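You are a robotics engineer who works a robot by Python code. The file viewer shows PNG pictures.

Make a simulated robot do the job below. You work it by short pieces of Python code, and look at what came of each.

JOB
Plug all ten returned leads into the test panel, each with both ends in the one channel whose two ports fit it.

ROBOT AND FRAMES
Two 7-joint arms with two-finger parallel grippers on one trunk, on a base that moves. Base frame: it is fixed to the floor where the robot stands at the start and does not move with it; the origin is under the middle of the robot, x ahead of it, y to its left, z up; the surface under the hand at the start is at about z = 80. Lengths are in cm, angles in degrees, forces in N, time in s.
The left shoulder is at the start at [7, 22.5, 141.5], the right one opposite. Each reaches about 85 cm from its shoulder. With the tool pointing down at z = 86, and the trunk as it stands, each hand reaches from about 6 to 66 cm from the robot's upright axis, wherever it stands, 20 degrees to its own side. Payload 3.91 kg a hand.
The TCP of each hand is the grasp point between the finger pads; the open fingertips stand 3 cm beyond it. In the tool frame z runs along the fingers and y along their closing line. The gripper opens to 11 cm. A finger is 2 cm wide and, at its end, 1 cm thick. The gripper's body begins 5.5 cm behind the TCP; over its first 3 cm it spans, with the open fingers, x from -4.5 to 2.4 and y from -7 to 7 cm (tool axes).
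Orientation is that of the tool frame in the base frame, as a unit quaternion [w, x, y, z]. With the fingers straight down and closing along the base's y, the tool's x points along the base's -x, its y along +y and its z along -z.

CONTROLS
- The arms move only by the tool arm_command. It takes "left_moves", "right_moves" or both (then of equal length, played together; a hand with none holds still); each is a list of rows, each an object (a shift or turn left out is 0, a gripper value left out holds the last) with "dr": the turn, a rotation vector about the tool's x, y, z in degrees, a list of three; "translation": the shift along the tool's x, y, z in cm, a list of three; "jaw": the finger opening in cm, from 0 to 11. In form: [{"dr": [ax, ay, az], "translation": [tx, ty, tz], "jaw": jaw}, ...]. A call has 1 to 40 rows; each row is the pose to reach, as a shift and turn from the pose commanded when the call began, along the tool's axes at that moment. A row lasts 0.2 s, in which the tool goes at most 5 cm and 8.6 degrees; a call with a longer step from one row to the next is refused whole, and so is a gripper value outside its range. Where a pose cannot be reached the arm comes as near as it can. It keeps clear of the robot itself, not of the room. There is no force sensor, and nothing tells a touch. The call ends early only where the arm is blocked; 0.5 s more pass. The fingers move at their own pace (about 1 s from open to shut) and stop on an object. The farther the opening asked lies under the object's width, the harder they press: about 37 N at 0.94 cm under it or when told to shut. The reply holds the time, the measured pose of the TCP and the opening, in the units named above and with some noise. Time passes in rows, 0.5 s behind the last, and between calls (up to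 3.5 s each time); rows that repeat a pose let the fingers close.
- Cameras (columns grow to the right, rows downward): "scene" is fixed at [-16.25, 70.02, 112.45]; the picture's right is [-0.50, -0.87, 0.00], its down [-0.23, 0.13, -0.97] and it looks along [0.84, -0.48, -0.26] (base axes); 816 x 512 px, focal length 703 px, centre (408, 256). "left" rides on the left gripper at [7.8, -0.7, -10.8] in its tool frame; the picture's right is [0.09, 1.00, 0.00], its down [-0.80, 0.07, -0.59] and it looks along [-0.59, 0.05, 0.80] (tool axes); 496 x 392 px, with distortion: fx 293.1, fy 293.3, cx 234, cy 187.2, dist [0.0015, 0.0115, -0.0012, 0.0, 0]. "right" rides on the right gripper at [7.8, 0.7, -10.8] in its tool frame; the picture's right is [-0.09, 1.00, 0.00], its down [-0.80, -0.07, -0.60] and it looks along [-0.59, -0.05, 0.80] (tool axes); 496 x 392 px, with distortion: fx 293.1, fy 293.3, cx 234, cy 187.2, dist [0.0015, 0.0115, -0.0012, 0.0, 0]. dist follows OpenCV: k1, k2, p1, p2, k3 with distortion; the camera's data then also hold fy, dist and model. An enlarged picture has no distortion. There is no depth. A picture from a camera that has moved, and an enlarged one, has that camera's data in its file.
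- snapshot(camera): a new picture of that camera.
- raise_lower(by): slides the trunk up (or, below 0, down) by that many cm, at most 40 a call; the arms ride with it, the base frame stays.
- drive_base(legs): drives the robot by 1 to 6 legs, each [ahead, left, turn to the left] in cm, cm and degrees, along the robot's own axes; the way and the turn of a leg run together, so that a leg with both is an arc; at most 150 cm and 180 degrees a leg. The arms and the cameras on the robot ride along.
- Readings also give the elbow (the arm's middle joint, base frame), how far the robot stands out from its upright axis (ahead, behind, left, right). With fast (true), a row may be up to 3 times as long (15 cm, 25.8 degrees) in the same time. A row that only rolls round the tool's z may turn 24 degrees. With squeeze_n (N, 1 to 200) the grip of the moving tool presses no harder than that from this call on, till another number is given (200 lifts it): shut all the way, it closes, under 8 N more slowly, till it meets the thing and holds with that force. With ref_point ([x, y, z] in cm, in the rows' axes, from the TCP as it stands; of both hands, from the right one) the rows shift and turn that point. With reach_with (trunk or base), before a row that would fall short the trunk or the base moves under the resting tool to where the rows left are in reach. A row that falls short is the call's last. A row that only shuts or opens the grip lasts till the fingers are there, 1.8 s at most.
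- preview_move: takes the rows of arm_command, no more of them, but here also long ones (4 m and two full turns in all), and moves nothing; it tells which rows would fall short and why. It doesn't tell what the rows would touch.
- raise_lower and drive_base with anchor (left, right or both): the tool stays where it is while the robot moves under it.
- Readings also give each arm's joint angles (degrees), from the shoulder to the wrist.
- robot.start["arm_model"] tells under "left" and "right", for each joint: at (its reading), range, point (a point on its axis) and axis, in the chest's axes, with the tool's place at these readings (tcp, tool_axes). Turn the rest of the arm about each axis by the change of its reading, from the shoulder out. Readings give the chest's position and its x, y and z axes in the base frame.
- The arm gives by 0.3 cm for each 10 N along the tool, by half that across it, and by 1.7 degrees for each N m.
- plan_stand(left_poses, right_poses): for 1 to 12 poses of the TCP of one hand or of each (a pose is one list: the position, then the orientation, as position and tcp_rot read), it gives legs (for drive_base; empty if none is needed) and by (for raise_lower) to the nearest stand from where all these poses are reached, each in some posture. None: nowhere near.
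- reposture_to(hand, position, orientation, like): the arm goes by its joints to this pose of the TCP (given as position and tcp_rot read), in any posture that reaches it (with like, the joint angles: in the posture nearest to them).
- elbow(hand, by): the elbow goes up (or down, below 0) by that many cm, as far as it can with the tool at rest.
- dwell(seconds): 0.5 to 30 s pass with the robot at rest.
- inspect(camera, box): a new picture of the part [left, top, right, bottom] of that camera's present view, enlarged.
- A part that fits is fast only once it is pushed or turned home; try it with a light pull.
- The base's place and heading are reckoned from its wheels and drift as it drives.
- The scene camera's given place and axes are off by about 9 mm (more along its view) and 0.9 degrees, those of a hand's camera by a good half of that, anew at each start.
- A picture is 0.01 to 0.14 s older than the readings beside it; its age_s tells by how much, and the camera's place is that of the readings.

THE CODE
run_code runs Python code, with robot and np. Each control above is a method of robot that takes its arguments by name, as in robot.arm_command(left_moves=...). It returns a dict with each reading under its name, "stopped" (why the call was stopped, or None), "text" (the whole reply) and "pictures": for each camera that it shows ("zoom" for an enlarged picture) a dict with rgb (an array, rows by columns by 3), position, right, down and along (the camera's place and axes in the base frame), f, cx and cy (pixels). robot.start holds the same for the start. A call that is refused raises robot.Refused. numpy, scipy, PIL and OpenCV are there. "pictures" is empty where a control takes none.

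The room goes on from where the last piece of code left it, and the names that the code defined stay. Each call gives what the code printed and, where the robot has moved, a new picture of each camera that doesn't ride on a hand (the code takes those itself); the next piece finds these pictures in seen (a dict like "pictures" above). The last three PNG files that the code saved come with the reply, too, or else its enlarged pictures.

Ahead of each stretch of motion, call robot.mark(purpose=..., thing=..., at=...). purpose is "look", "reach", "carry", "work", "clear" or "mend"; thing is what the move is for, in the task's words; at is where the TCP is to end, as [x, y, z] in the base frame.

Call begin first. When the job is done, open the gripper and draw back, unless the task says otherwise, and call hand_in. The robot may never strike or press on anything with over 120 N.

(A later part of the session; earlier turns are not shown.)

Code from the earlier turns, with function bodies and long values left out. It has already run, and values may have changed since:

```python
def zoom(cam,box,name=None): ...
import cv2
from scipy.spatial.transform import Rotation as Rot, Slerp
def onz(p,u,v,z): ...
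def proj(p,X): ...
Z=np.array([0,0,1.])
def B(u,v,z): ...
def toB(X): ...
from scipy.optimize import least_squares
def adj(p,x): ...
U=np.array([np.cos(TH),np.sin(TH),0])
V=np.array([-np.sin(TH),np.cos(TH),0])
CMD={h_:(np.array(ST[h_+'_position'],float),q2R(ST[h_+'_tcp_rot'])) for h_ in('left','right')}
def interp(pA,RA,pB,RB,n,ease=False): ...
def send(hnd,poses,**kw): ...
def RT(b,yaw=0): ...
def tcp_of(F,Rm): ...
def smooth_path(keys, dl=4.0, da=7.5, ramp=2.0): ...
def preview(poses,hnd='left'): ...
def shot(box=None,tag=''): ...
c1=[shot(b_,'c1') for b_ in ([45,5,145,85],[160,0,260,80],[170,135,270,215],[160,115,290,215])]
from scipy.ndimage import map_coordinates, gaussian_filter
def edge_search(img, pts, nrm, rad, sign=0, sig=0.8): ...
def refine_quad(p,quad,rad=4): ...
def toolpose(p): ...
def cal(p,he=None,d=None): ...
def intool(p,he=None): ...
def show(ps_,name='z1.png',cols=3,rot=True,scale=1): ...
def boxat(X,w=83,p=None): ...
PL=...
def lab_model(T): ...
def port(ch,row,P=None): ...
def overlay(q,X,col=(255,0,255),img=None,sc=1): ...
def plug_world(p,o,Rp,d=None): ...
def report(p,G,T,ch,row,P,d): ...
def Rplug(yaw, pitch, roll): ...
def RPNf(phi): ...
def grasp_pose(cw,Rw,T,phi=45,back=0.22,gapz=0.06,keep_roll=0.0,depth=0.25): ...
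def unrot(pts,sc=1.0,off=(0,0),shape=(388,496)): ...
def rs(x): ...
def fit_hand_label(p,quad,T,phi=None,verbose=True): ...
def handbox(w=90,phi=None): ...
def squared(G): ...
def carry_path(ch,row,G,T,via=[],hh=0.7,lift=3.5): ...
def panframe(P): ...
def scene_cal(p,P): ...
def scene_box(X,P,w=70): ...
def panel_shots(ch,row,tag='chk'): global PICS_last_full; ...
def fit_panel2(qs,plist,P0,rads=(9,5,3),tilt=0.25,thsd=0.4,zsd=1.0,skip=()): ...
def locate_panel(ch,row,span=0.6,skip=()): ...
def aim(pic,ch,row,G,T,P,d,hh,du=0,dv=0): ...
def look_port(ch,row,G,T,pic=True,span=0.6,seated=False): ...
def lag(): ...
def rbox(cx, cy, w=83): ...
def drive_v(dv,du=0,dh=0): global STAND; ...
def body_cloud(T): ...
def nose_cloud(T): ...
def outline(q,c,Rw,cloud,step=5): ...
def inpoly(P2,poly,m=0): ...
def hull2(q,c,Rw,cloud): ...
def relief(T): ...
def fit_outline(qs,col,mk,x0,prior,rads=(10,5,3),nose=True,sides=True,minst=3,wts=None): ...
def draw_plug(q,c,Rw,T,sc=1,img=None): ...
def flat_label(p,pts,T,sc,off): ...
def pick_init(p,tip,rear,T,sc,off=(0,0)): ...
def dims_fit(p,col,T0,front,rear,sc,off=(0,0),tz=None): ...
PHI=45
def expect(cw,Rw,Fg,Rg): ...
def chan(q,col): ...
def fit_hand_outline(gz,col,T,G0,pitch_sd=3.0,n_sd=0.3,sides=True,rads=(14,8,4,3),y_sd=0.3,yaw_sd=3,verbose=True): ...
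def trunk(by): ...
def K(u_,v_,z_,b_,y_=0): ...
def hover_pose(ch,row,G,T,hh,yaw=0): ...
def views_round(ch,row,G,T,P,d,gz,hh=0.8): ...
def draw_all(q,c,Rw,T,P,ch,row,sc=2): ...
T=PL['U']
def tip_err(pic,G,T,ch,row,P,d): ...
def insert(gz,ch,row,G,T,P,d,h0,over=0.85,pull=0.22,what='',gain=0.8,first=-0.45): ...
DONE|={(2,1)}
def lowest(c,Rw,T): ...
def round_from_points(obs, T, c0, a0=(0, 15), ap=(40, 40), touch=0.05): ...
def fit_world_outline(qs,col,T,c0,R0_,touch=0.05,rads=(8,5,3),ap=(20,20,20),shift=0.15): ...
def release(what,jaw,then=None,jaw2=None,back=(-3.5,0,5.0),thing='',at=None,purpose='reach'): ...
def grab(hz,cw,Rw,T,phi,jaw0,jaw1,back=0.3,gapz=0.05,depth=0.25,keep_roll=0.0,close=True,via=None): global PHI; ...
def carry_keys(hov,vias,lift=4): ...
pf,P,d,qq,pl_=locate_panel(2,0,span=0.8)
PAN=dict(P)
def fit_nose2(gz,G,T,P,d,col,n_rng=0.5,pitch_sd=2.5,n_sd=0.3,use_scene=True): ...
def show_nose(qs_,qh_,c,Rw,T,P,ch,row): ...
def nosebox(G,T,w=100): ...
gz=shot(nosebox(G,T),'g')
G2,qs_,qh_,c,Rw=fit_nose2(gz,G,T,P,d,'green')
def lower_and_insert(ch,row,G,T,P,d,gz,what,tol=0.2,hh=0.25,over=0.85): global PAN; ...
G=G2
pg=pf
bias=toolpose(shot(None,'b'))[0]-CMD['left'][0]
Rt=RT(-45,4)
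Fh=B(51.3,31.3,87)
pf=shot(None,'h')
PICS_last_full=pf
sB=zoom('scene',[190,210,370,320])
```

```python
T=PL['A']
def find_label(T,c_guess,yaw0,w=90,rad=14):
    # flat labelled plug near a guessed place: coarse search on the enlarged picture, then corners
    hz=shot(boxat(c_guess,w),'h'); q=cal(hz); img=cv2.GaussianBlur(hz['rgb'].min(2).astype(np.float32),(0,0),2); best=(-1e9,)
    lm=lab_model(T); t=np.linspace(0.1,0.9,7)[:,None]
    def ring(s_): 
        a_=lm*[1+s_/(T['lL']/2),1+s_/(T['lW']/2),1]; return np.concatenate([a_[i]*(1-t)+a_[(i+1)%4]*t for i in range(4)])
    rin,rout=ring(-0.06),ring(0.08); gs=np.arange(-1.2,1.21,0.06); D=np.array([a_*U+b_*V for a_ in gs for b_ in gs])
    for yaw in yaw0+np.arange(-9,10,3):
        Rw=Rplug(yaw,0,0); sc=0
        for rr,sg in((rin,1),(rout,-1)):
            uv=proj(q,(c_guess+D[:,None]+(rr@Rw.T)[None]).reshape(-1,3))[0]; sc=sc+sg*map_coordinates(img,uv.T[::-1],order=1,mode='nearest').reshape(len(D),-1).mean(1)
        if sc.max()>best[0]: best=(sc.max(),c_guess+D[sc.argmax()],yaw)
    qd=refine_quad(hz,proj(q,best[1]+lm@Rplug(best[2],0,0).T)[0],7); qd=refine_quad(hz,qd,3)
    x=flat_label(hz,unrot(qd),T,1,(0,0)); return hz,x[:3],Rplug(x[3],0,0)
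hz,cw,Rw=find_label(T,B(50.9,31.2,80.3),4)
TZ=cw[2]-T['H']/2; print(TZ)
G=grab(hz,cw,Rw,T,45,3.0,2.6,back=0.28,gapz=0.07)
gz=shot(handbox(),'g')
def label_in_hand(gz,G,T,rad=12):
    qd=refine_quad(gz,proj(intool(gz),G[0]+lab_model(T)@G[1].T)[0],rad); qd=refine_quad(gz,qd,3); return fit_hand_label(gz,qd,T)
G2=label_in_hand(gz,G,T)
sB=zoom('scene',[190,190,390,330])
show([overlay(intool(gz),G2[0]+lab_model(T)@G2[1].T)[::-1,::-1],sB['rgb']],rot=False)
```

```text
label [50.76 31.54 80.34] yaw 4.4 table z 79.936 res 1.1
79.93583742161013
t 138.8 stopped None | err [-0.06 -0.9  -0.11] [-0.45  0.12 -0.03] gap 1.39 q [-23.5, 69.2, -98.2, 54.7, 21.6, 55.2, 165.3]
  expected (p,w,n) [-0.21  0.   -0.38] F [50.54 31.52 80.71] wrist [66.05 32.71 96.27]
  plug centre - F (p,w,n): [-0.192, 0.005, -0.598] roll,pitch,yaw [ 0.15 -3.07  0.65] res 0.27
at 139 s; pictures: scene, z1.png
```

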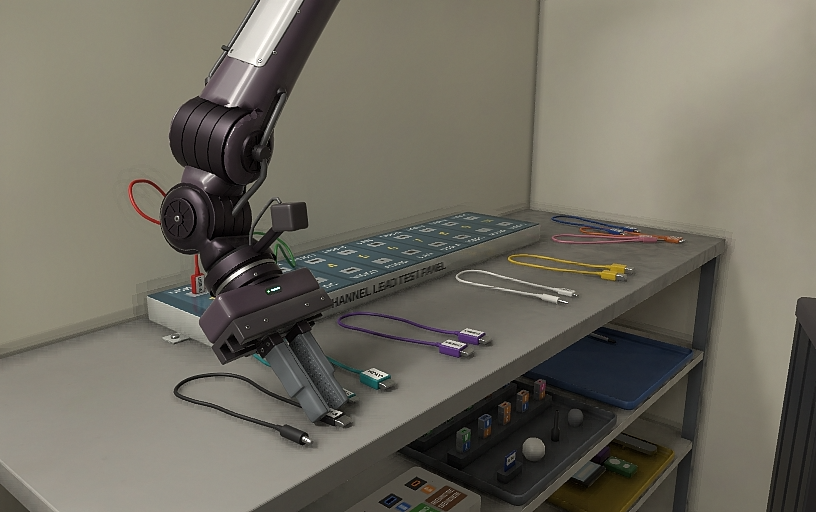

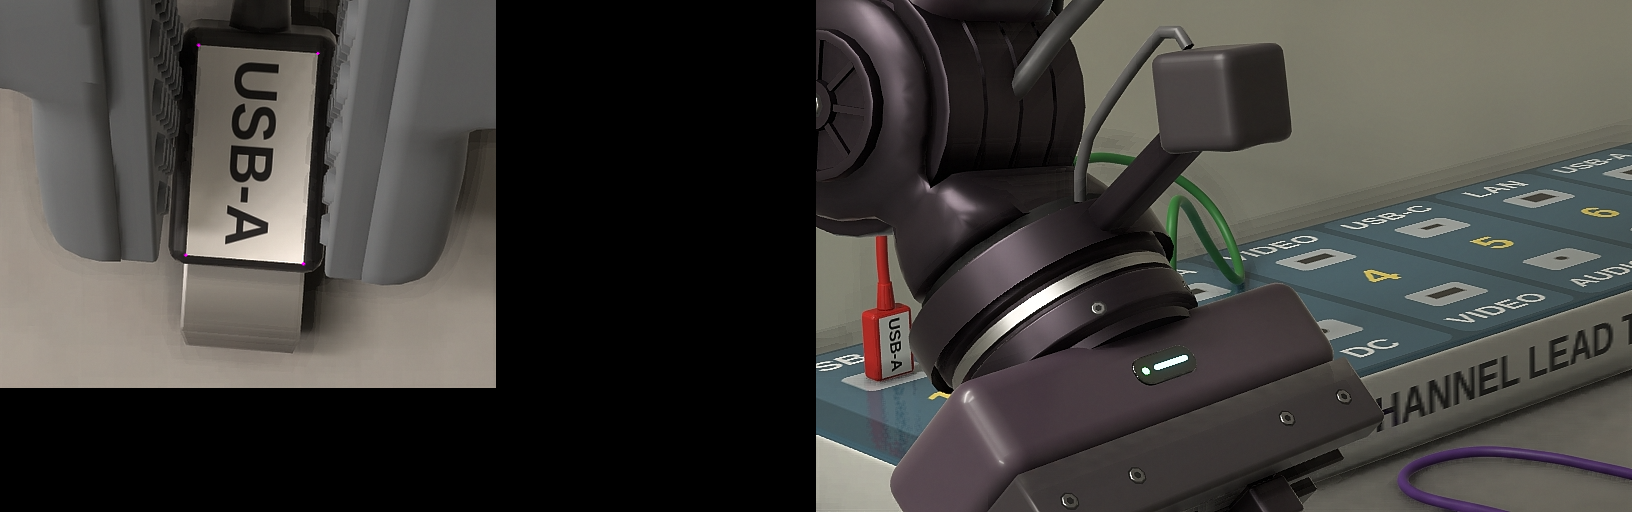

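```python
def fit_hand_label(p,quad,T,phi=None,verbose=True,pitch0=0,pitch_sd=10):
    q=intool(p); RN=RPNf(PHI if phi is None else phi)
    def rs(x):
        Rp=RN@Rot.from_rotvec(np.radians(x[3:])).as_matrix()
        X=x[:3]+lab_model(T)@Rp.T
        return np.r_[((proj(q,X)[0]-quad)/0.3).ravel(),x[3]/3,np.repeat((x[4]-pitch0)/pitch_sd/2,4)]
    s=least_squares(rs,np.array([0,0,3,0,0,0.]),loss='soft_l1'); x=s.x
    Rp=RN@Rot.from_rotvec(np.radians(x[3:])).as_matrix()
    if verbose: print('  plug centre - F (p,w,n):',np.round(Rp.T@(x[:3]-[0,0,3]),3).tolist(),'roll,pitch,yaw',x[3:],'res',np.abs(s.fun[:8]*0.3).max().round(2))
    return x[:3],Rp
def label_in_hand(gz,G,T,rad=12,**kw):
    qd=refine_quad(gz,proj(intool(gz),G[0]+lab_model(T)@G[1].T)[0],rad); qd=refine_quad(gz,qd,3); return fit_hand_label(gz,qd,T,**kw)
G=squared(label_in_hand(gz,G,T,pitch_sd=0.5))
hov=hover_pose(3,1,G,T,0.8); p0,Ra=CMD['left']
keys=[CMD['left'],(p0+4.5*Z,Ra),K(58,19,89,-12,2),(hov[0]+B(-13,0,2),RT(38)),(hov[0]+B(-7,0,0),hov[1]),hov]
path=smooth_path(keys,dl=3.6); print(len(path),preview(path+[(hov[0]-2.8*Z,hov[1])]))
```

```text
plug centre - F (p,w,n): [-0.207, 0.007, -0.501] roll,pitch,yaw [ 0.32 -1.01  0.67] res 0.65
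18 every row is in reach
at 139 s; pictures: scene
```

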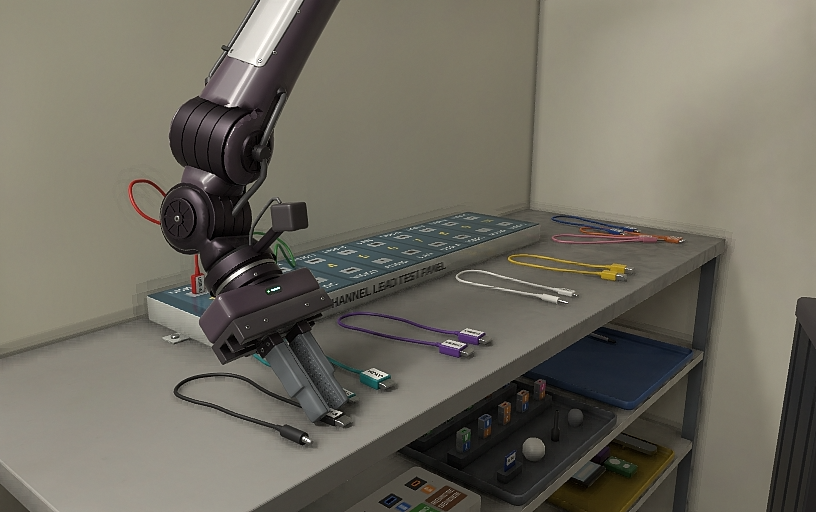

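```python
robot.mark(purpose='carry',thing='black lead, USB-A plug to channel 3',at=list(hov[0]-1.7*Z))
r=send('left',path)
def at_hover(ch,row,G,T,col,span=0.8,scene=True):
    global PAN
    pf,P,d,qq,pl_=locate_panel(ch,row,span=span); PAN=dict(P)
    if 'lL' in T:
        G1=label_in_hand(shot(handbox(),'g'),G,T,rad=6); report(pf,G1,T,ch,row,P,d); G=squared(G1)
    gz=shot(nosebox(G,T),'g')
    G2,qs_,qh_,c,Rw=fit_nose2(gz,G,T,P,d,col,n_rng=0.25 if 'lL' in T else 0.5,use_scene=scene); report(gz,G2,T,ch,row,P,d); show_nose(qs_,qh_,c,Rw,T,P,ch,row)
    sB=zoom('scene',scene_box(port(ch,row)+B(-12,0,3),P,400)); show([pf['rgb'][::-1,::-1],cv2.resize(sB['rgb'],(625,392),interpolation=cv2.INTER_AREA)],'z2.png',rot=False,scale=1.3)
    return gz,P,d,G,G2
gz,P,d,G1,G2=at_hover(3,1,G,T,'black')
```

```text
t 143.5 stopped None | err [-0.2  -0.84 -0.09] [-0.13  0.31  0.12] gap 1.38 q [-11.0, 90.5, -86.4, 94.5, 30.7, -45.0, 146.6]
  camTCP err [-0.6  -0.52 -0.15] [-0.23  0.29  0.06]
  panel {'th': 20.32, 'u0': 74.76, 'v0': 23.94, 'z': 83.28} tilt [ 0.24 -0.01] med 0.85 [(3, 1, 60), (3, 0, 37), (2, 1, 25), (2, 0, 24), (4, 1, 53), (1, 1, 19)]
  plug centre - F (p,w,n): [-0.191, 0.002, -0.608] roll,pitch,yaw [ 0.05 -3.61  0.43] res 0.28
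  tip - port (u,v,z): -0.117 0.246 0.856  turn about u,v,z [-0.31  2.93  0.07]
  nose fit (p,w,n,pitch,yaw) [-0.01  0.01 -0.09 -4.89  0.52] [59, 49, 36] centre-F [-0.24 -0.   -0.82]
  tip - port (u,v,z): -0.069 0.246 0.837  turn about u,v,z [-0.4   7.82  0.14]
at 144 s; pictures: scene, z1.png, z2.png
```

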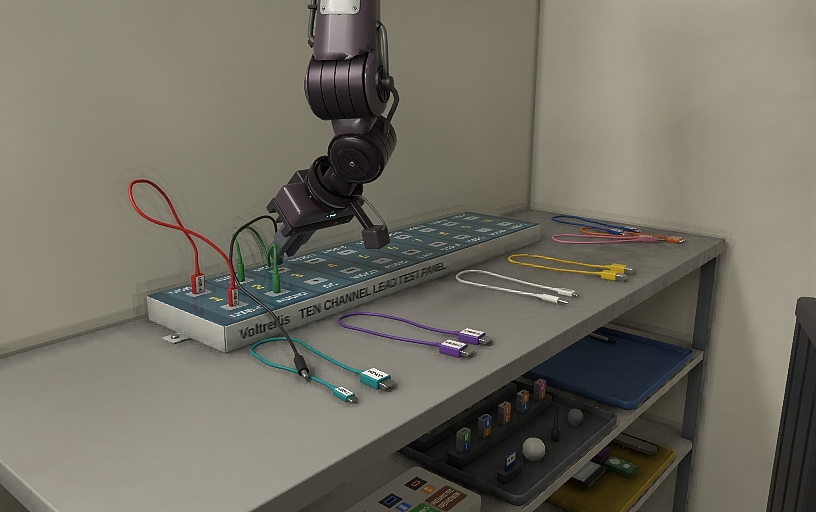

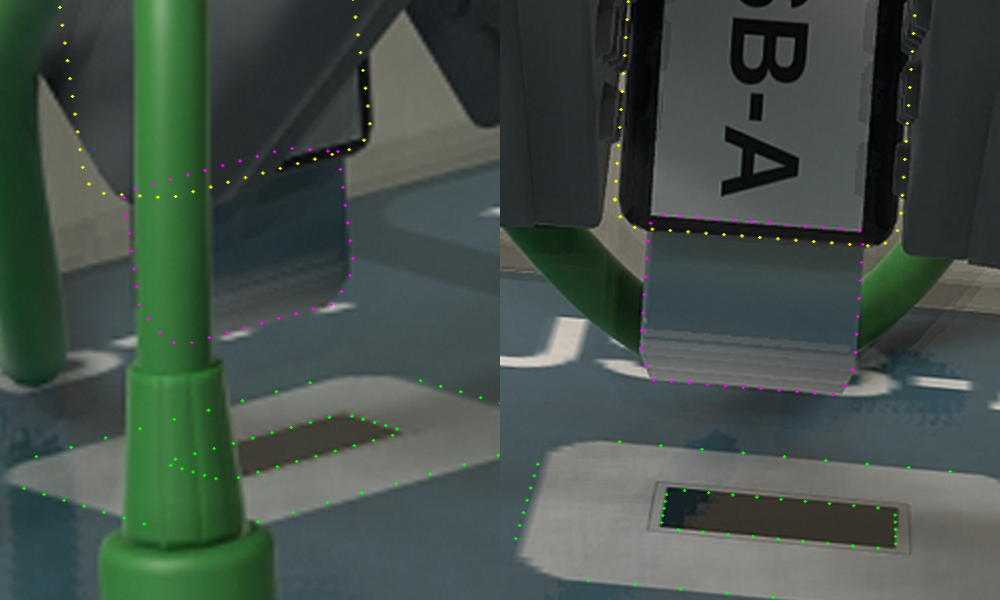

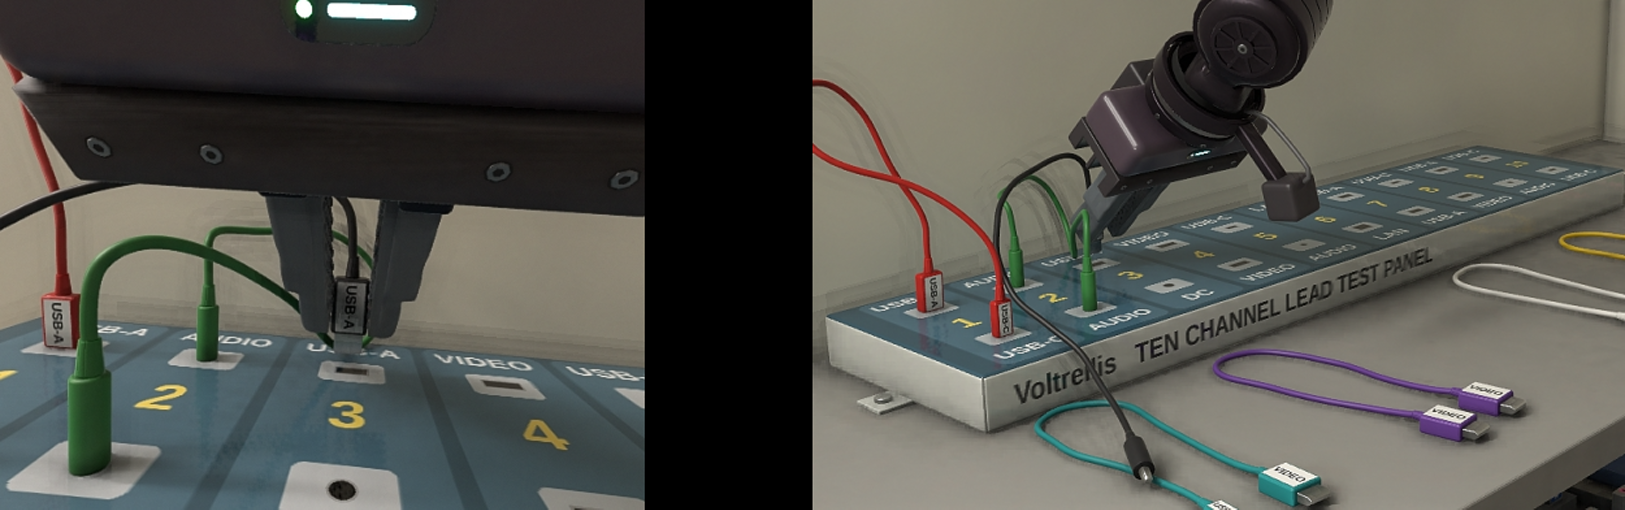

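```python
DU=0.06; G=G1
ok,last=lower_and_insert(3,1,G,T,P,d,gz,'black lead, USB-A plug pressed into channel 3')
G3=label_in_hand(shot(handbox(),'g'),G,T,rad=6)
sA=zoom('scene',[265,335,345,385],'z2.png')
```

```text
correction [-0.14 -0.25 -0.75]
t 144.3 stopped None | err [-0.2  -0.69 -0.24] [-0.39  0.41  0.18] gap 1.38 q [-11.1, 87.2, -86.5, 92.2, 34.1, -47.8, 144.0]
  camTCP err [-0.6  -0.48 -0.15] [-0.25  0.53  0.27]
  panel {'th': 20.37, 'u0': 74.73, 'v0': 23.85, 'z': 83.34} tilt [0.07 0.04] med 0.9 [(3, 1, 55), (3, 0, 48), (2, 1, 25), (2, 0, 24), (4, 1, 60), (4, 0, 31), (1, 1, 20)]
tip err [0.03 0.05 0.17]
t 145.4 stopped None | err [-0.13 -0.74  0.  ] [-0.42 -0.07 -0.03] gap 1.38 q [-11.3, 85.5, -86.6, 90.5, 35.7, -48.0, 142.8]
  lag change [ 0.06 -0.14  0.16]
t 146.4 stopped None | err [-0.28 -0.74  0.51] [ 0.08 -0.86  0.  ] gap 1.38 q [-11.2, 83.4, -86.4, 88.1, 35.9, -48.4, 142.4]
  lag change [-0.03 -0.02  0.7 ]
t 147.2 stopped None | err [-0.08 -0.74 -0.42] [-0.51  0.7  -0.14] gap 1.38 q [-11.4, 85.3, -86.2, 90.1, 34.4, -47.3, 143.4]
  lag change [ 0.13 -0.12 -0.27]
  camTCP err [-0.44 -0.64 -0.5 ] [-0.67  0.88 -0.1 ]
  panel {'th': 20.27, 'u0': 74.85, 'v0': 23.8, 'z': 83.35} tilt [ 0.28 -0.17] med 0.56 [(3, 1, 8), (3, 0, 34), (2, 1, 25), (2, 0, 24), (4, 1, 60), (4, 0, 16), (1, 1, 14)]
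tip [ 0.03  0.02 -0.99] of -0.88
  plug centre - F (p,w,n): [-0.186, 0.0, -0.598] roll,pitch,yaw [ 0.22 -1.18  0.19] res 4.22
at 147 s; pictures: scene, z1.png, z2.png
```

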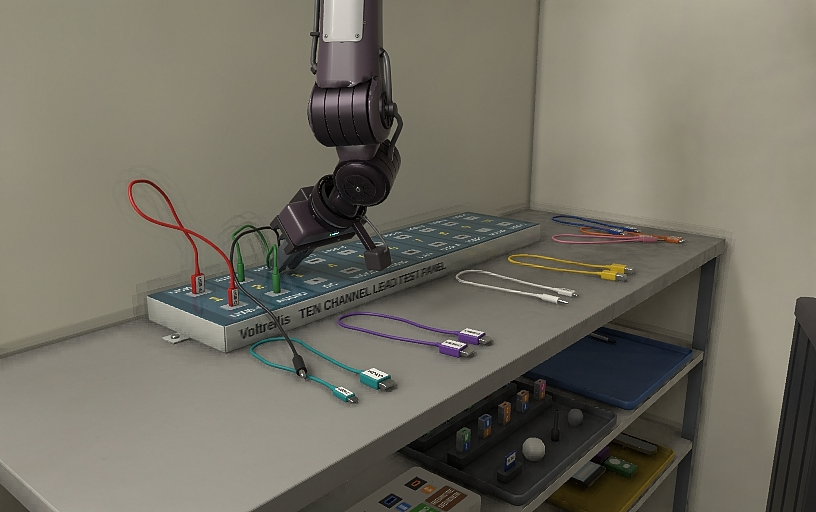

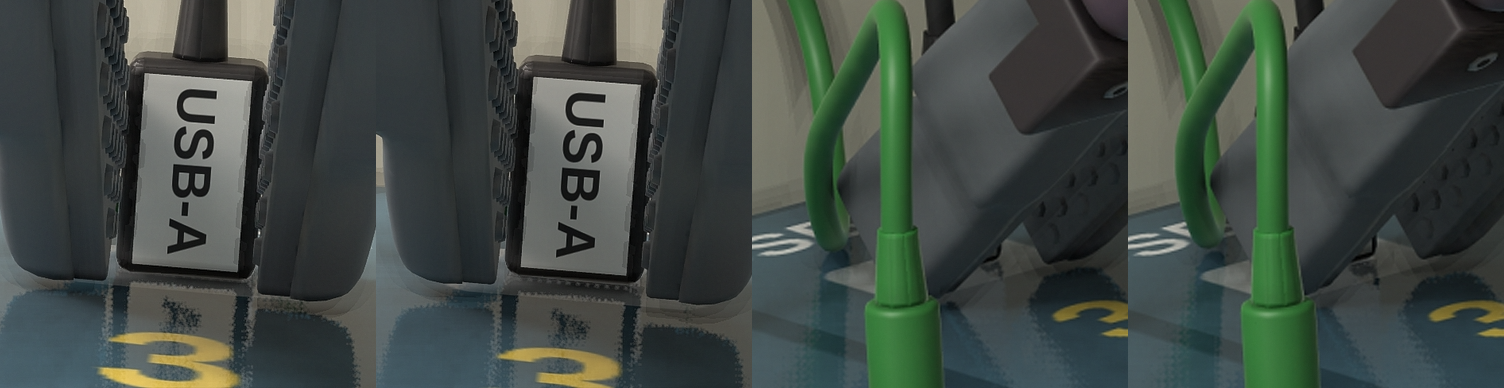

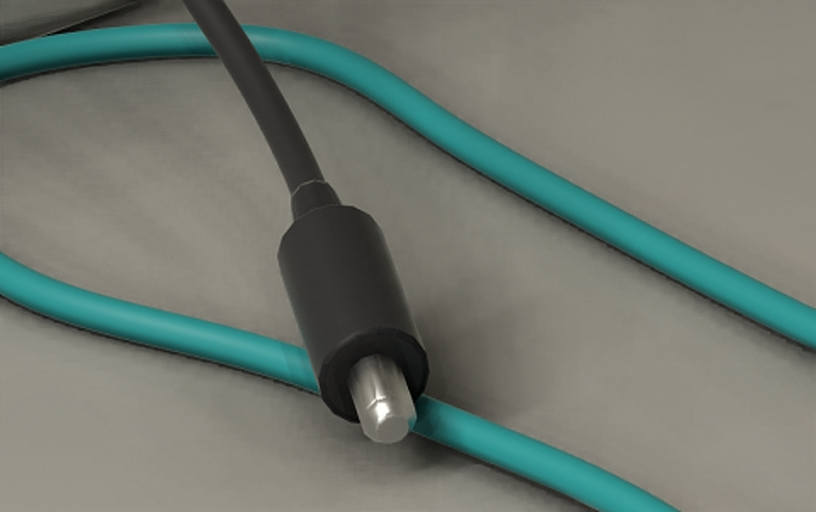

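```python
cD,RD,TD=dims_fit(c1[1],'black',PL['D'],unrot([(376,75)])[0],unrot([(375,212)])[0],1,tz=79.85)
PL['D'].update(L=round(TD['L'],2),W=round(TD['W'],2),H=round(TD['W'],2),l=round(TD['l'],2)); T=PL['D']; print(T)
q=scene_cal(sA,PAN); TZ0=PAN['z']-3.45; TZ=TZ0+0.25
cw,Rw=round_from_points([(q,(390,428),(329,243))],T,B(61,27,81),(-30,15))
cw,Rw=fit_world_outline([q],'black',T,cw,Rw,touch=0.1); TZ=TZ0
show([draw_plug(cal(c1[1]),cD,RD,TD)[::-1,::-1],draw_plug(q,cw,Rw,T)[100:488,120:616]],rot=False,scale=1.3)
Fg,Rg=grasp_pose(cw,Rw,T,45,back=0.3); print(toB(Fg),toB(Fg-22*Rg[:,2]))
```

```text
black [50.65 35.75 80.38] yaw 4.5 L,W,l,w,H,h [2.435, 1.052, 0.921, 0.544, 1.1, 0.55] [(0, 'b', 69), (0, 'n', 14)] 0.2
{'L': np.float64(2.43), 'W': np.float64(1.05), 'H': np.float64(1.05), 'l': np.float64(0.92), 'w': 0.55, 'h': 0.55, 'round': True, 'rho': 0.07}
  init [60.15 26.86 80.86] [-30.57  10.25] 0.1
  plug [60.04 26.93 80.87] yaw,pitch,roll [-30.2    9.93  -0.  ] sd [ 0.21  0.07  0.1   0.09  0.22 20.  ] low 0.02 [(0, 'b', 91), (0, 'n', 17)] 0.38
[59.88 27.03 80.77] [70.8  20.67 98.78]
at 147 s; pictures: z1.png
```

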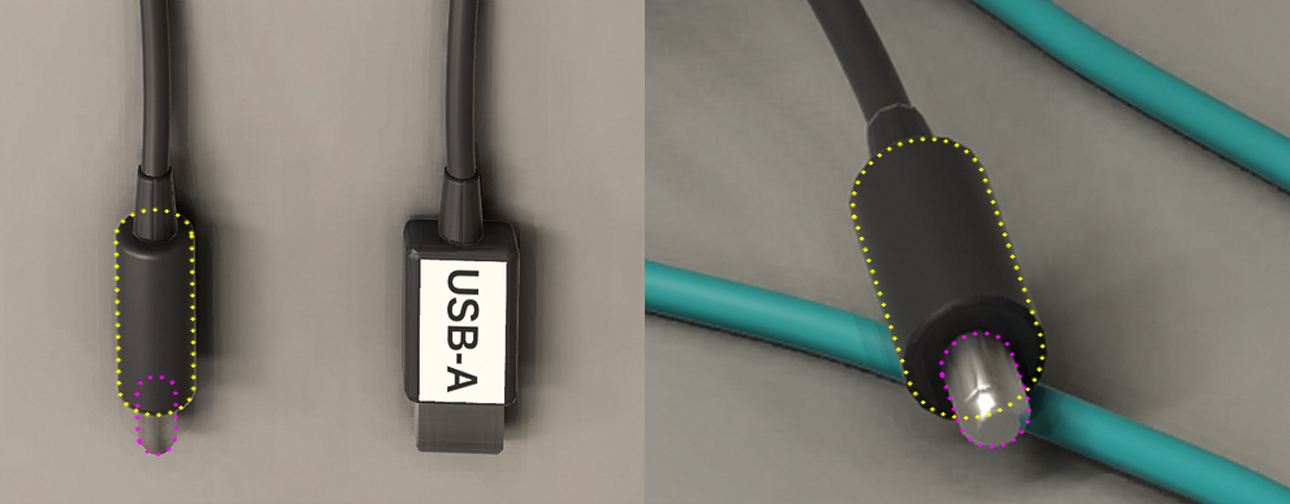

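```python
def to_second(what,thing,jaw,jaw2,cw,Rw,T,phi,vias,gapz=0.05,up=3,keep_roll=0):
    global PICS_last_full
    bias=toolpose(shot(None,'b'))[0]-CMD['left'][0]
    Fg,Rg=grasp_pose(cw,Rw,T,phi,back=0.3,gapz=gapz,keep_roll=keep_roll); Fh=Fg-2*Rg[:,2]+up*Z
    p0,Ra=CMD['left']; sl=Slerp([0,1],Rot.from_matrix([Ra,Rg]))
    then=[(tcp_of(B(*v_[:3]),sl(v_[3]).as_matrix()),sl(v_[3]).as_matrix()) for v_ in vias]+[(tcp_of(Fh,Rg)-bias,Rg)]
    tx=preview(smooth_path([CMD['left'],(p0+B(-3.5,0,5),Ra)]+then)+interp(*then[-1],tcp_of(Fg,Rg)-bias,Rg,3))
    if 'every row' not in tx: print(tx); return None
    r=release(what,jaw,then,jaw2,thing=thing,at=tcp_of(Fg,Rg))
    pf=shot(None,'h'); PICS_last_full=pf
    hz=shot(boxat(cw+0.3*Rw[:,0],95),'h'); sA=zoom('scene',scene_box(cw,PAN,70))
    show([draw_plug(cal(hz),cw,Rw,T)[::-1,::-1],draw_plug(scene_cal(sA,PAN),cw,Rw,T)[62:450,160:656],pf['rgb'][::-1,::-1]],rot=False)
    return hz,sA
hz,sA=to_second('black lead, USB-A plug','black lead, DC plug',2.8,2.4,cw,Rw,T,45,[(67,15,93,0.45)],gapz=0.45)
```

```text
t 148.1 stopped None | err [-0.12 -0.79 -0.15] [-0.4   0.09 -0.14] gap 2.8 q [-11.4, 85.0, -86.2, 89.8, 35.2, -47.7, 142.9]
t 152.0 stopped None | err [-0.05 -0.7  -0.1 ] [-0.22  0.22  0.29] gap 2.43 q [-26.8, 92.7, -69.7, 81.6, -24.4, 30.9, 117.7]
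at 152 s; pictures: scene, z1.png
```

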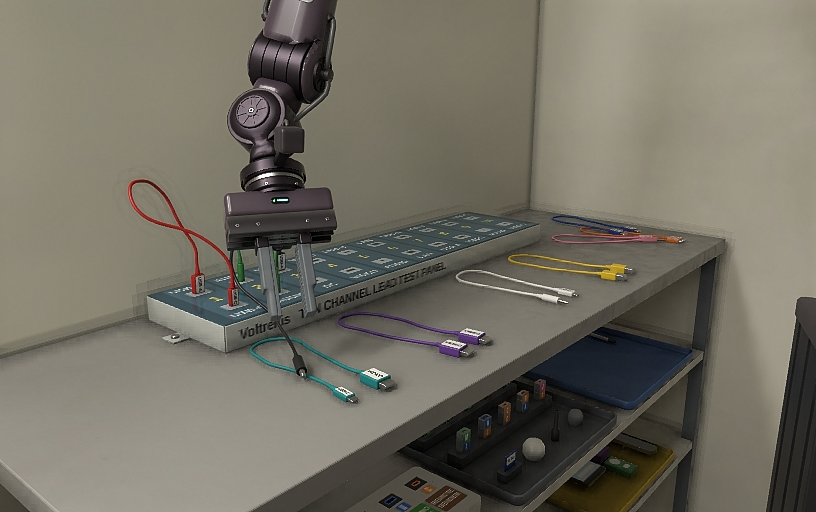

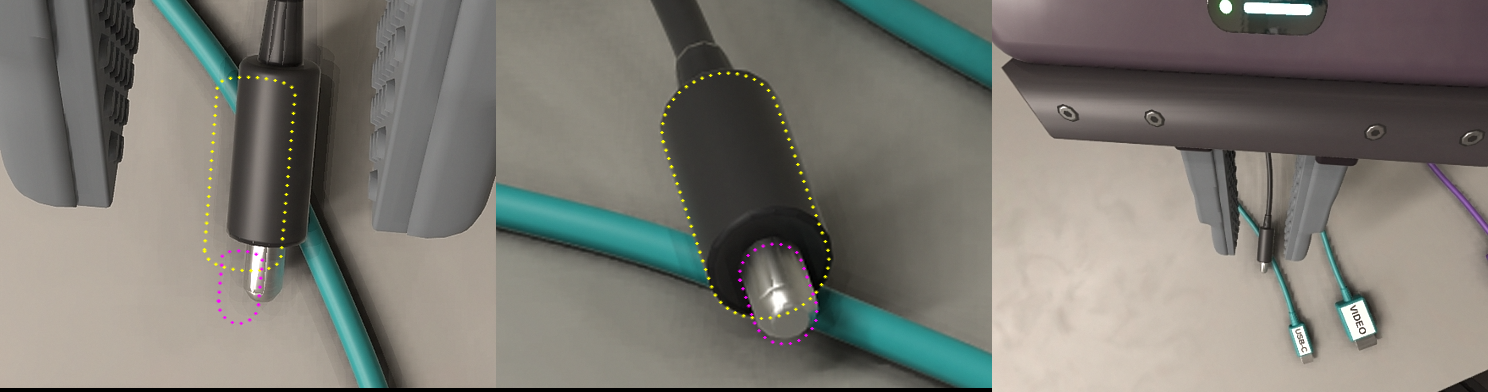

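```python
q=cal(pf:=PICS_last_full)
_,cC,RC=find_label(PL['C'],onz(q,495-(1300-992),391-340,80.5)-0.33*Z,-4)
_,cV,RV=find_label(PL['V'],onz(q,495-(1356-992),391-320,81.0)-0.55*Z,-4)
TZ=cC[2]-0.33+0.03
def shift_by_px(q,c,duv):
    z_=(c-q['position'])@q['along']; return c+(duv[0]*q['right']+duv[1]*q['down'])*z_/q['f']
TZt=TZ; TZ=TZt+0.25
c0_=shift_by_px(cal(hz),cw,(-22,24))
cw2,Rw2=fit_world_outline([cal(hz)],'black',T,c0_,Rw,touch=0.1,ap=(5,0.7,5),rads=(10,6,4,3)); TZ=TZt
show([draw_plug(cal(hz),cw2,Rw2,T)],scale=1.4)
```

```text
label [52.96 27.16 80.25] yaw -7.2 table z 79.918 res 0.1
  label [52.8  22.97 80.4 ] yaw -3.7 table z 79.849 res 0.2
  plug [60.18 26.51 80.82] yaw,pitch,roll [-29.78   8.58   0.  ] sd [0.01 0.   0.06 0.09 0.58 5.  ] low -0.07 [(0, 'b', 91), (0, 'n', 25)] 0.33
at 152 s; pictures: z1.png
```

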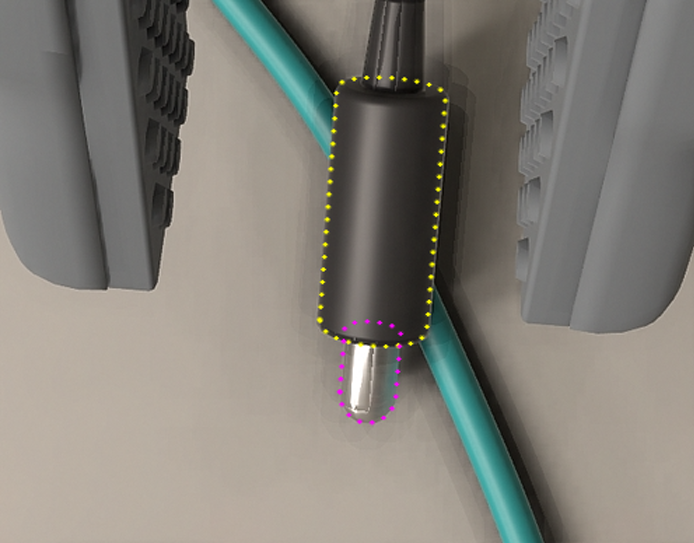

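```python
cw,Rw=cw2,Rw2
G=grab(hz,cw,Rw,T,45,2.4,2.0,back=0.3,gapz=0.42)
gz=shot(nosebox(G,T),'g'); sA=zoom('scene',scene_box(cw,PAN,70))
show([draw_plug(intool(gz),*G,T)[::-1,::-1],sA['rgb'][62:450,160:656]],rot=False,scale=1.3)
hov=hover_pose(3,0,G,T,0.8)
path=smooth_path(carry_keys(hov,[(66,16,88.5,0.55)]),dl=3.6); print(len(path),preview(path+[(hov[0]-2.8*Z,hov[1])]))
```

```text
t 153.8 stopped None | err [-0.12 -0.77 -0.2 ] [-0.2   0.47  0.22] gap 0.92 q [-22.3, 80.6, -67.2, 69.5, -35.1, 29.1, 110.8]
  expected (p,w,n) [-0.21 -0.   -0.17] F [59.98 26.63 80.96] wrist [71.32 20.14 98.66]
15 every row is in reach
at 154 s; pictures: scene, z1.png
```

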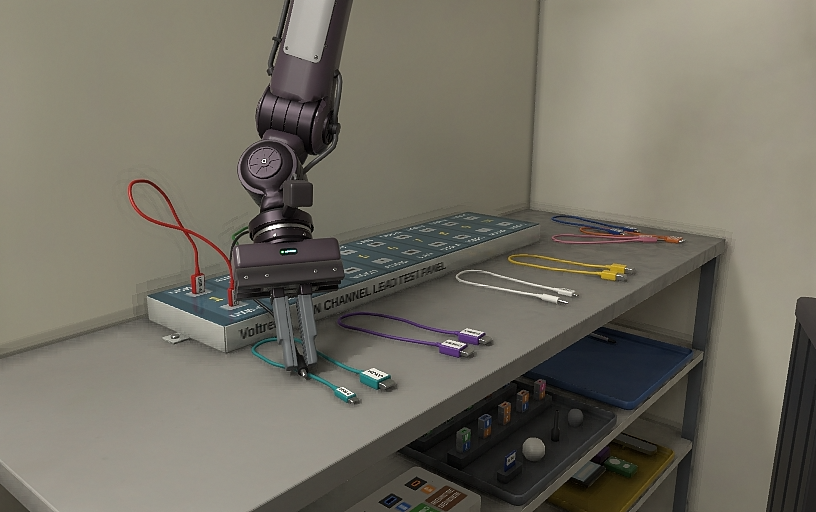

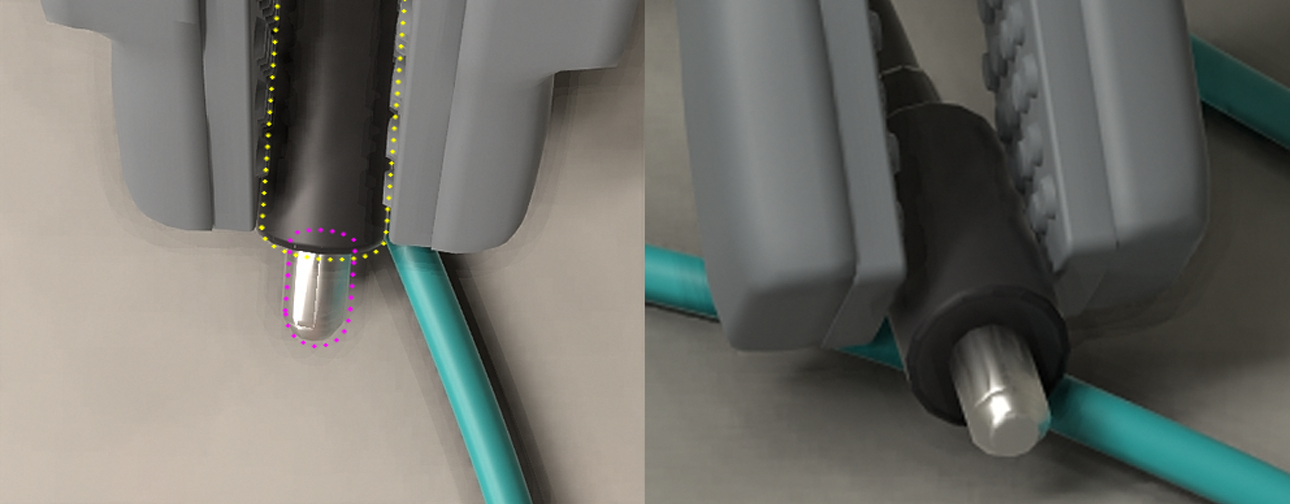

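```python
robot.mark(purpose='carry',thing='black lead, DC plug to channel 3',at=list(hov[0]-1.7*Z))
r=send('left',path)
G=(G[0]-0.05*G[1][:,0],G[1])
gz,P,d,G1,G2=at_hover(3,0,G,T,'black')
```

```text
t 157.4 stopped None | err [-0.28 -1.03 -0.12] [-0.32  0.04 -0.06] gap 0.92 q [-23.0, 87.6, -80.2, 102.3, 44.5, -51.7, 135.5]
  camTCP err [-0.61 -0.86  0.03] [-0.2   0.06 -0.02]
  panel {'th': 20.36, 'u0': 74.92, 'v0': 23.67, 'z': 83.43} tilt [ 0.05 -0.05] med 0.76 [(3, 0, 48), (2, 0, 25), (2, 1, 25), (4, 0, 60), (4, 1, 60), (1, 0, 24), (1, 1, 24), (5, 1, 60)]
  nose fit (p,w,n,pitch,yaw) [ 0.07  0.03  0.12 -1.3   0.87] [37, 39, 26] centre-F [-0.23  0.01 -0.08]
  tip - port (u,v,z): -0.466 0.030 0.967  turn about u,v,z [-0.98  1.37 -0.02]
at 157 s; pictures: scene, z1.png, z2.png
```

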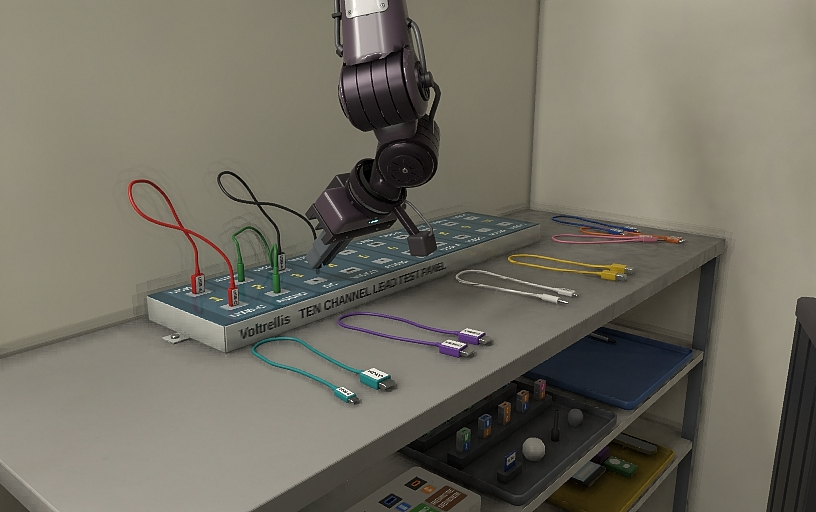

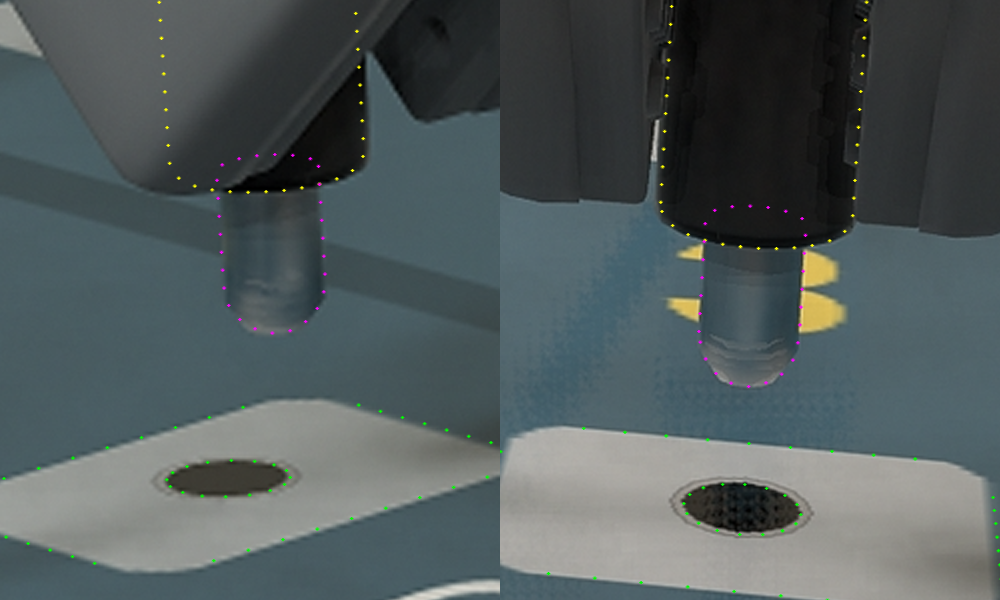

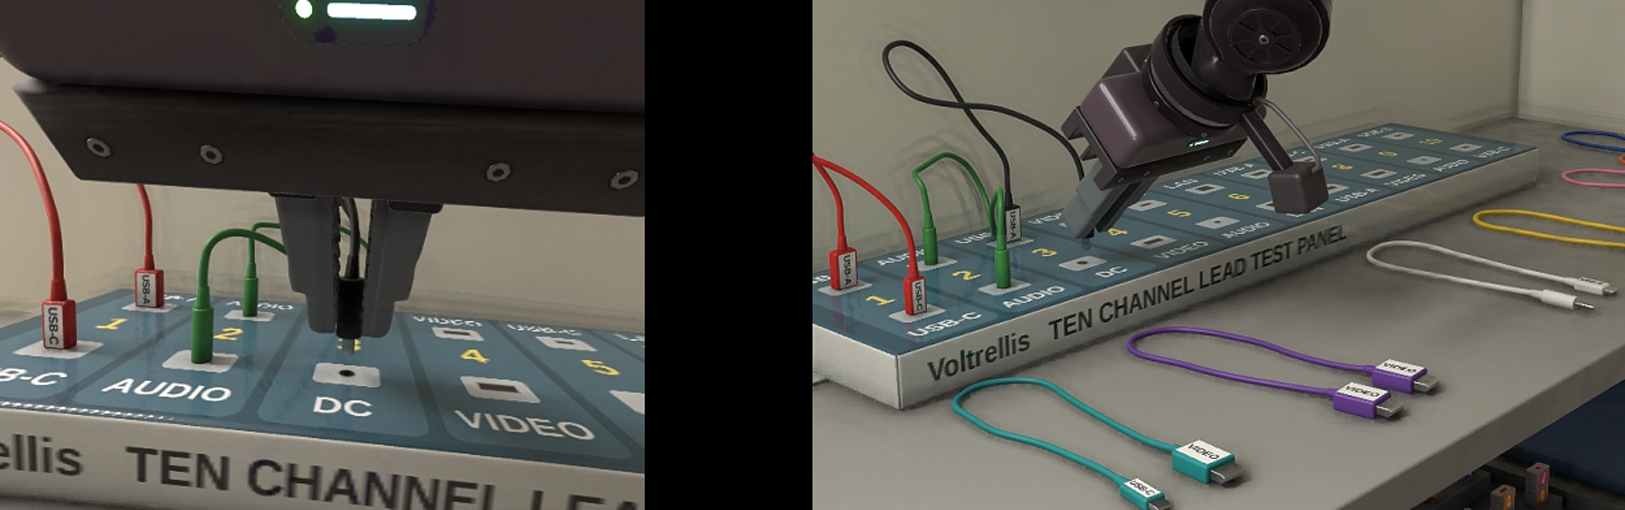

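```python
DU=0.0; G=G2
ok,last=lower_and_insert(3,0,G,T,P,d,gz,'black lead, DC plug pressed into channel 3')
```

```text
correction [ 0.37 -0.09 -0.77]
t 158.2 stopped None | err [-0.19 -0.95  0.05] [-0.38  0.29  0.32] gap 0.92 q [-22.4, 85.9, -79.4, 100.5, 43.0, -53.3, 135.2]
  camTCP err [-0.56 -0.66 -0.18] [-0.26  0.34  0.38]
  panel {'th': 20.41, 'u0': 74.92, 'v0': 23.73, 'z': 83.19} tilt [ 0.13 -0.09] med 0.74 [(3, 0, 46), (2, 0, 25), (2, 1, 25), (4, 0, 60), (4, 1, 60), (1, 0, 24), (1, 1, 24), (5, 1, 60)]
tip err [0.04 0.11 0.28]
t 159.1 stopped None | err [-0.3  -0.96  0.22] [-0.57  0.21  0.16] gap 0.92 q [-22.3, 84.3, -79.4, 98.7, 43.9, -52.5, 134.4]
  lag change [-0.06  0.02  0.31]
t 160.0 stopped None | err [-0.15 -0.82  0.71] [-0.12 -0.75  0.4 ] gap 0.92 q [-22.1, 82.1, -79.2, 96.3, 44.6, -52.9, 133.3]
  lag change [-0.   -0.03  0.77]
t 160.5 stopped None | err [-0.14 -0.88 -0.33] [-0.53  0.59  0.21] gap 0.92 q [-22.3, 83.5, -79.1, 97.9, 43.4, -52.3, 134.4]
  lag change [-0.01 -0.07 -0.16]
  camTCP err [-0.64 -0.83 -0.12] [-0.48  0.54  0.18]
  panel {'th': 20.36, 'u0': 74.84, 'v0': 23.59, 'z': 83.58} tilt [ 0.01 -0.44] med 0.61 [(3, 0, 13), (2, 0, 25), (2, 1, 25), (4, 0, 60), (4, 1, 60), (1, 0, 25), (1, 1, 25), (5, 1, 60)]
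tip [ 0.03  0.01 -0.96] of -0.92
at 161 s; pictures: scene, z1.png
```

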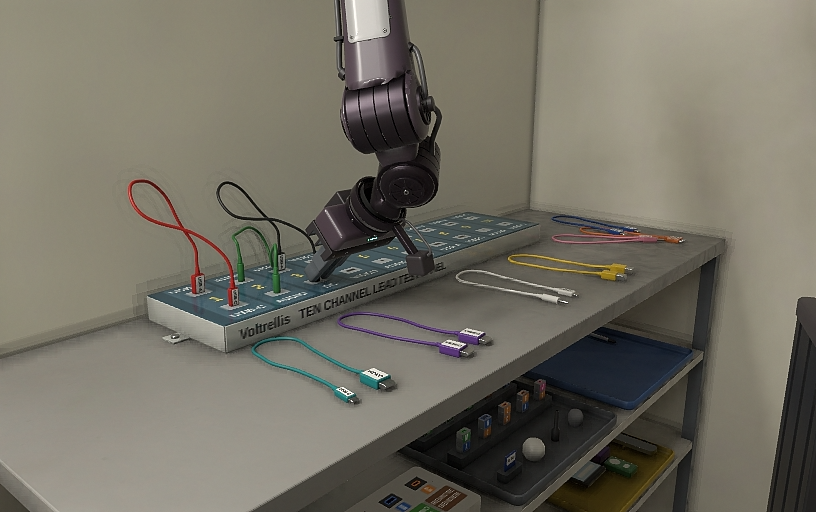

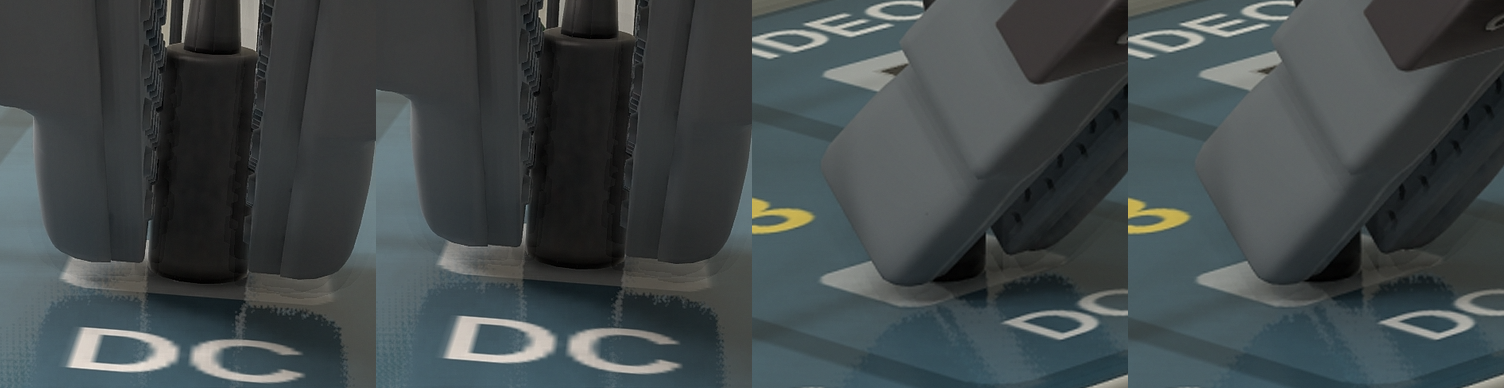

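```python
def to_flat(what,thing,jaw,jaw2,uv,yaw,vias,hh=87,phi=45):
    global PICS_last_full
    bias=toolpose(shot(None,'b'))[0]-CMD['left'][0]
    Rg=RT(phi-90,yaw); p0,Ra=CMD['left']; sl=Slerp([0,1],Rot.from_matrix([Ra,Rg]))
    then=[(tcp_of(B(*v_[:3]),sl(v_[3]).as_matrix()),sl(v_[3]).as_matrix()) for v_ in vias]+[(tcp_of(B(uv[0]+0.6,uv[1],hh),Rg)-bias,Rg)]
    end=tcp_of(B(uv[0]-0.2,uv[1],80.6),Rg)
    tx=preview(smooth_path([CMD['left'],(p0+B(-3.5,0,5),Ra)]+then)+interp(*then[-1],end-bias,Rg,3))
    if 'every row' not in tx: print(tx); return None
    r=release(what,jaw,then,jaw2,thing=thing,at=end)
    pf=shot(None,'h'); PICS_last_full=pf; return pf
pf=to_flat('black lead, DC plug','purple lead, first VIDEO plug',2.4,3.3,(52.4,7.6),-2,[(61,9,90,0.5)],hh=86)
T=PL['V']; hz,cw,Rw=find_label(T,B(52.4,7.6,80.45),-2,w=100)
def dims_from_pose(p,col,T0,c,Rw):
    def mk(x):
        T=dict(T0,L=x[0],W=x[1],l=x[2],w=x[3],cw=x[4]); return c,Rw,T
    x0=np.array([T0['L'],T0['W'],T0['l'],T0['w'],T0.get('cw',0.06)])
    x,sd,n,m=fit_outline([cal(p)],col,mk,x0,lambda x:(x-x0)/0.15,rads=(14,8,4,3)); print('L,W,l,w,cw',np.round(x,3).tolist(),n,m); return mk(x)[2]
T2=dims_from_pose(hz,'purple',T,cw,Rw)
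show([draw_plug(cal(hz),cw,Rw,T2),pf],scale=1.3)
```

```text
t 161.3 stopped None | err [-0.21 -0.65 -0.08] [0.02 0.42 0.18] gap 2.41 q [-22.3, 83.4, -79.1, 97.6, 43.1, -52.5, 134.3]
t 165.1 stopped None | err [-0.18 -0.72 -0.03] [-0.2   0.25  0.26] gap 3.22 q [-22.3, 89.2, -54.1, 91.0, -36.0, 38.7, 147.6]
  label [52.18  7.76 80.32] yaw 7.3 table z 79.768 res 0.3
L,W,l,w,cw [2.587, 2.004, 0.924, 1.384, 0.051] [(0, 'b', 116), (0, 'n', 35)] 0.3660943375896594
at 165 s; pictures: scene, z1.png
```

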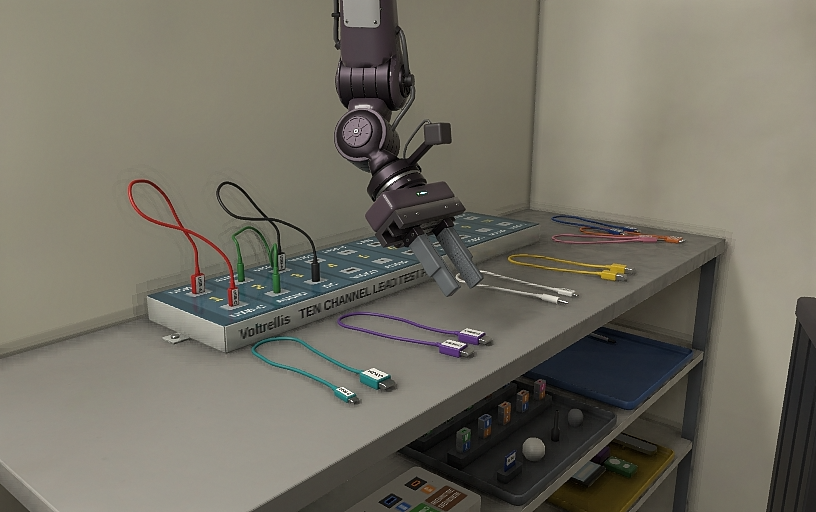

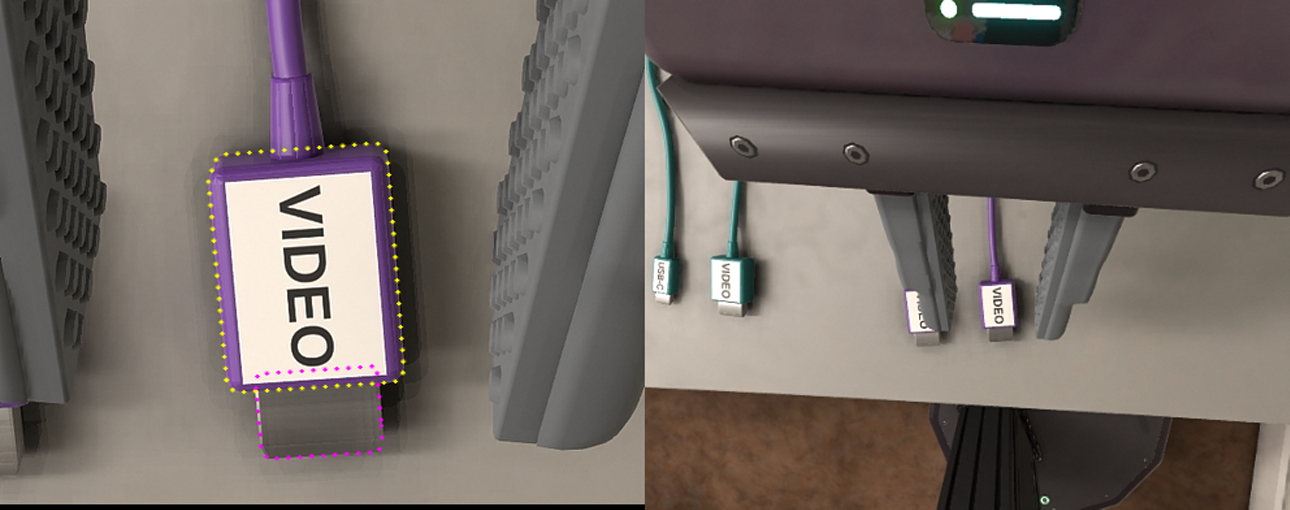

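```python
PL['V'].update(lL=2.308,lW=1.608,L=2.58,W=2.0,l=0.92,w=1.385,cw=0.055); T=PL['V']
hz,cw,Rw=find_label(T,cw,7,w=100); TZ=cw[2]-T['H']/2
G=grab(hz,cw,Rw,T,45,3.3,3.0,back=0.3,gapz=0.08)
gz=shot(handbox(100),'g'); G=squared(label_in_hand(gz,G,T))
show([draw_plug(intool(gz),*G,T)])
hov=hover_pose(4,1,G,T,0.8)
path=smooth_path(carry_keys(hov,[(64,4,89,0.5),(76,4,89.5,0.95)]),dl=3.8); print(len(path),preview(path+[(hov[0]-2.8*Z,hov[1])]))
```

```text
label [52.21  7.75 80.42] yaw 7.3 table z 79.87 res 0.3
t 167.1 stopped None | err [-0.   -0.81 -0.01] [-0.12  0.02 -0.09] gap 1.91 q [-22.8, 78.6, -54.0, 81.0, -32.9, 38.7, 150.4]
  expected (p,w,n) [-0.28  0.   -0.24] F [51.93  7.72 80.66] wrist [67.36  9.7  96.21]
  plug centre - F (p,w,n): [-0.197, 0.01, -0.208] roll,pitch,yaw [ 0.54 -0.74  0.93] res 0.05
17 every row is in reach
at 167 s; pictures: scene, z1.png
```

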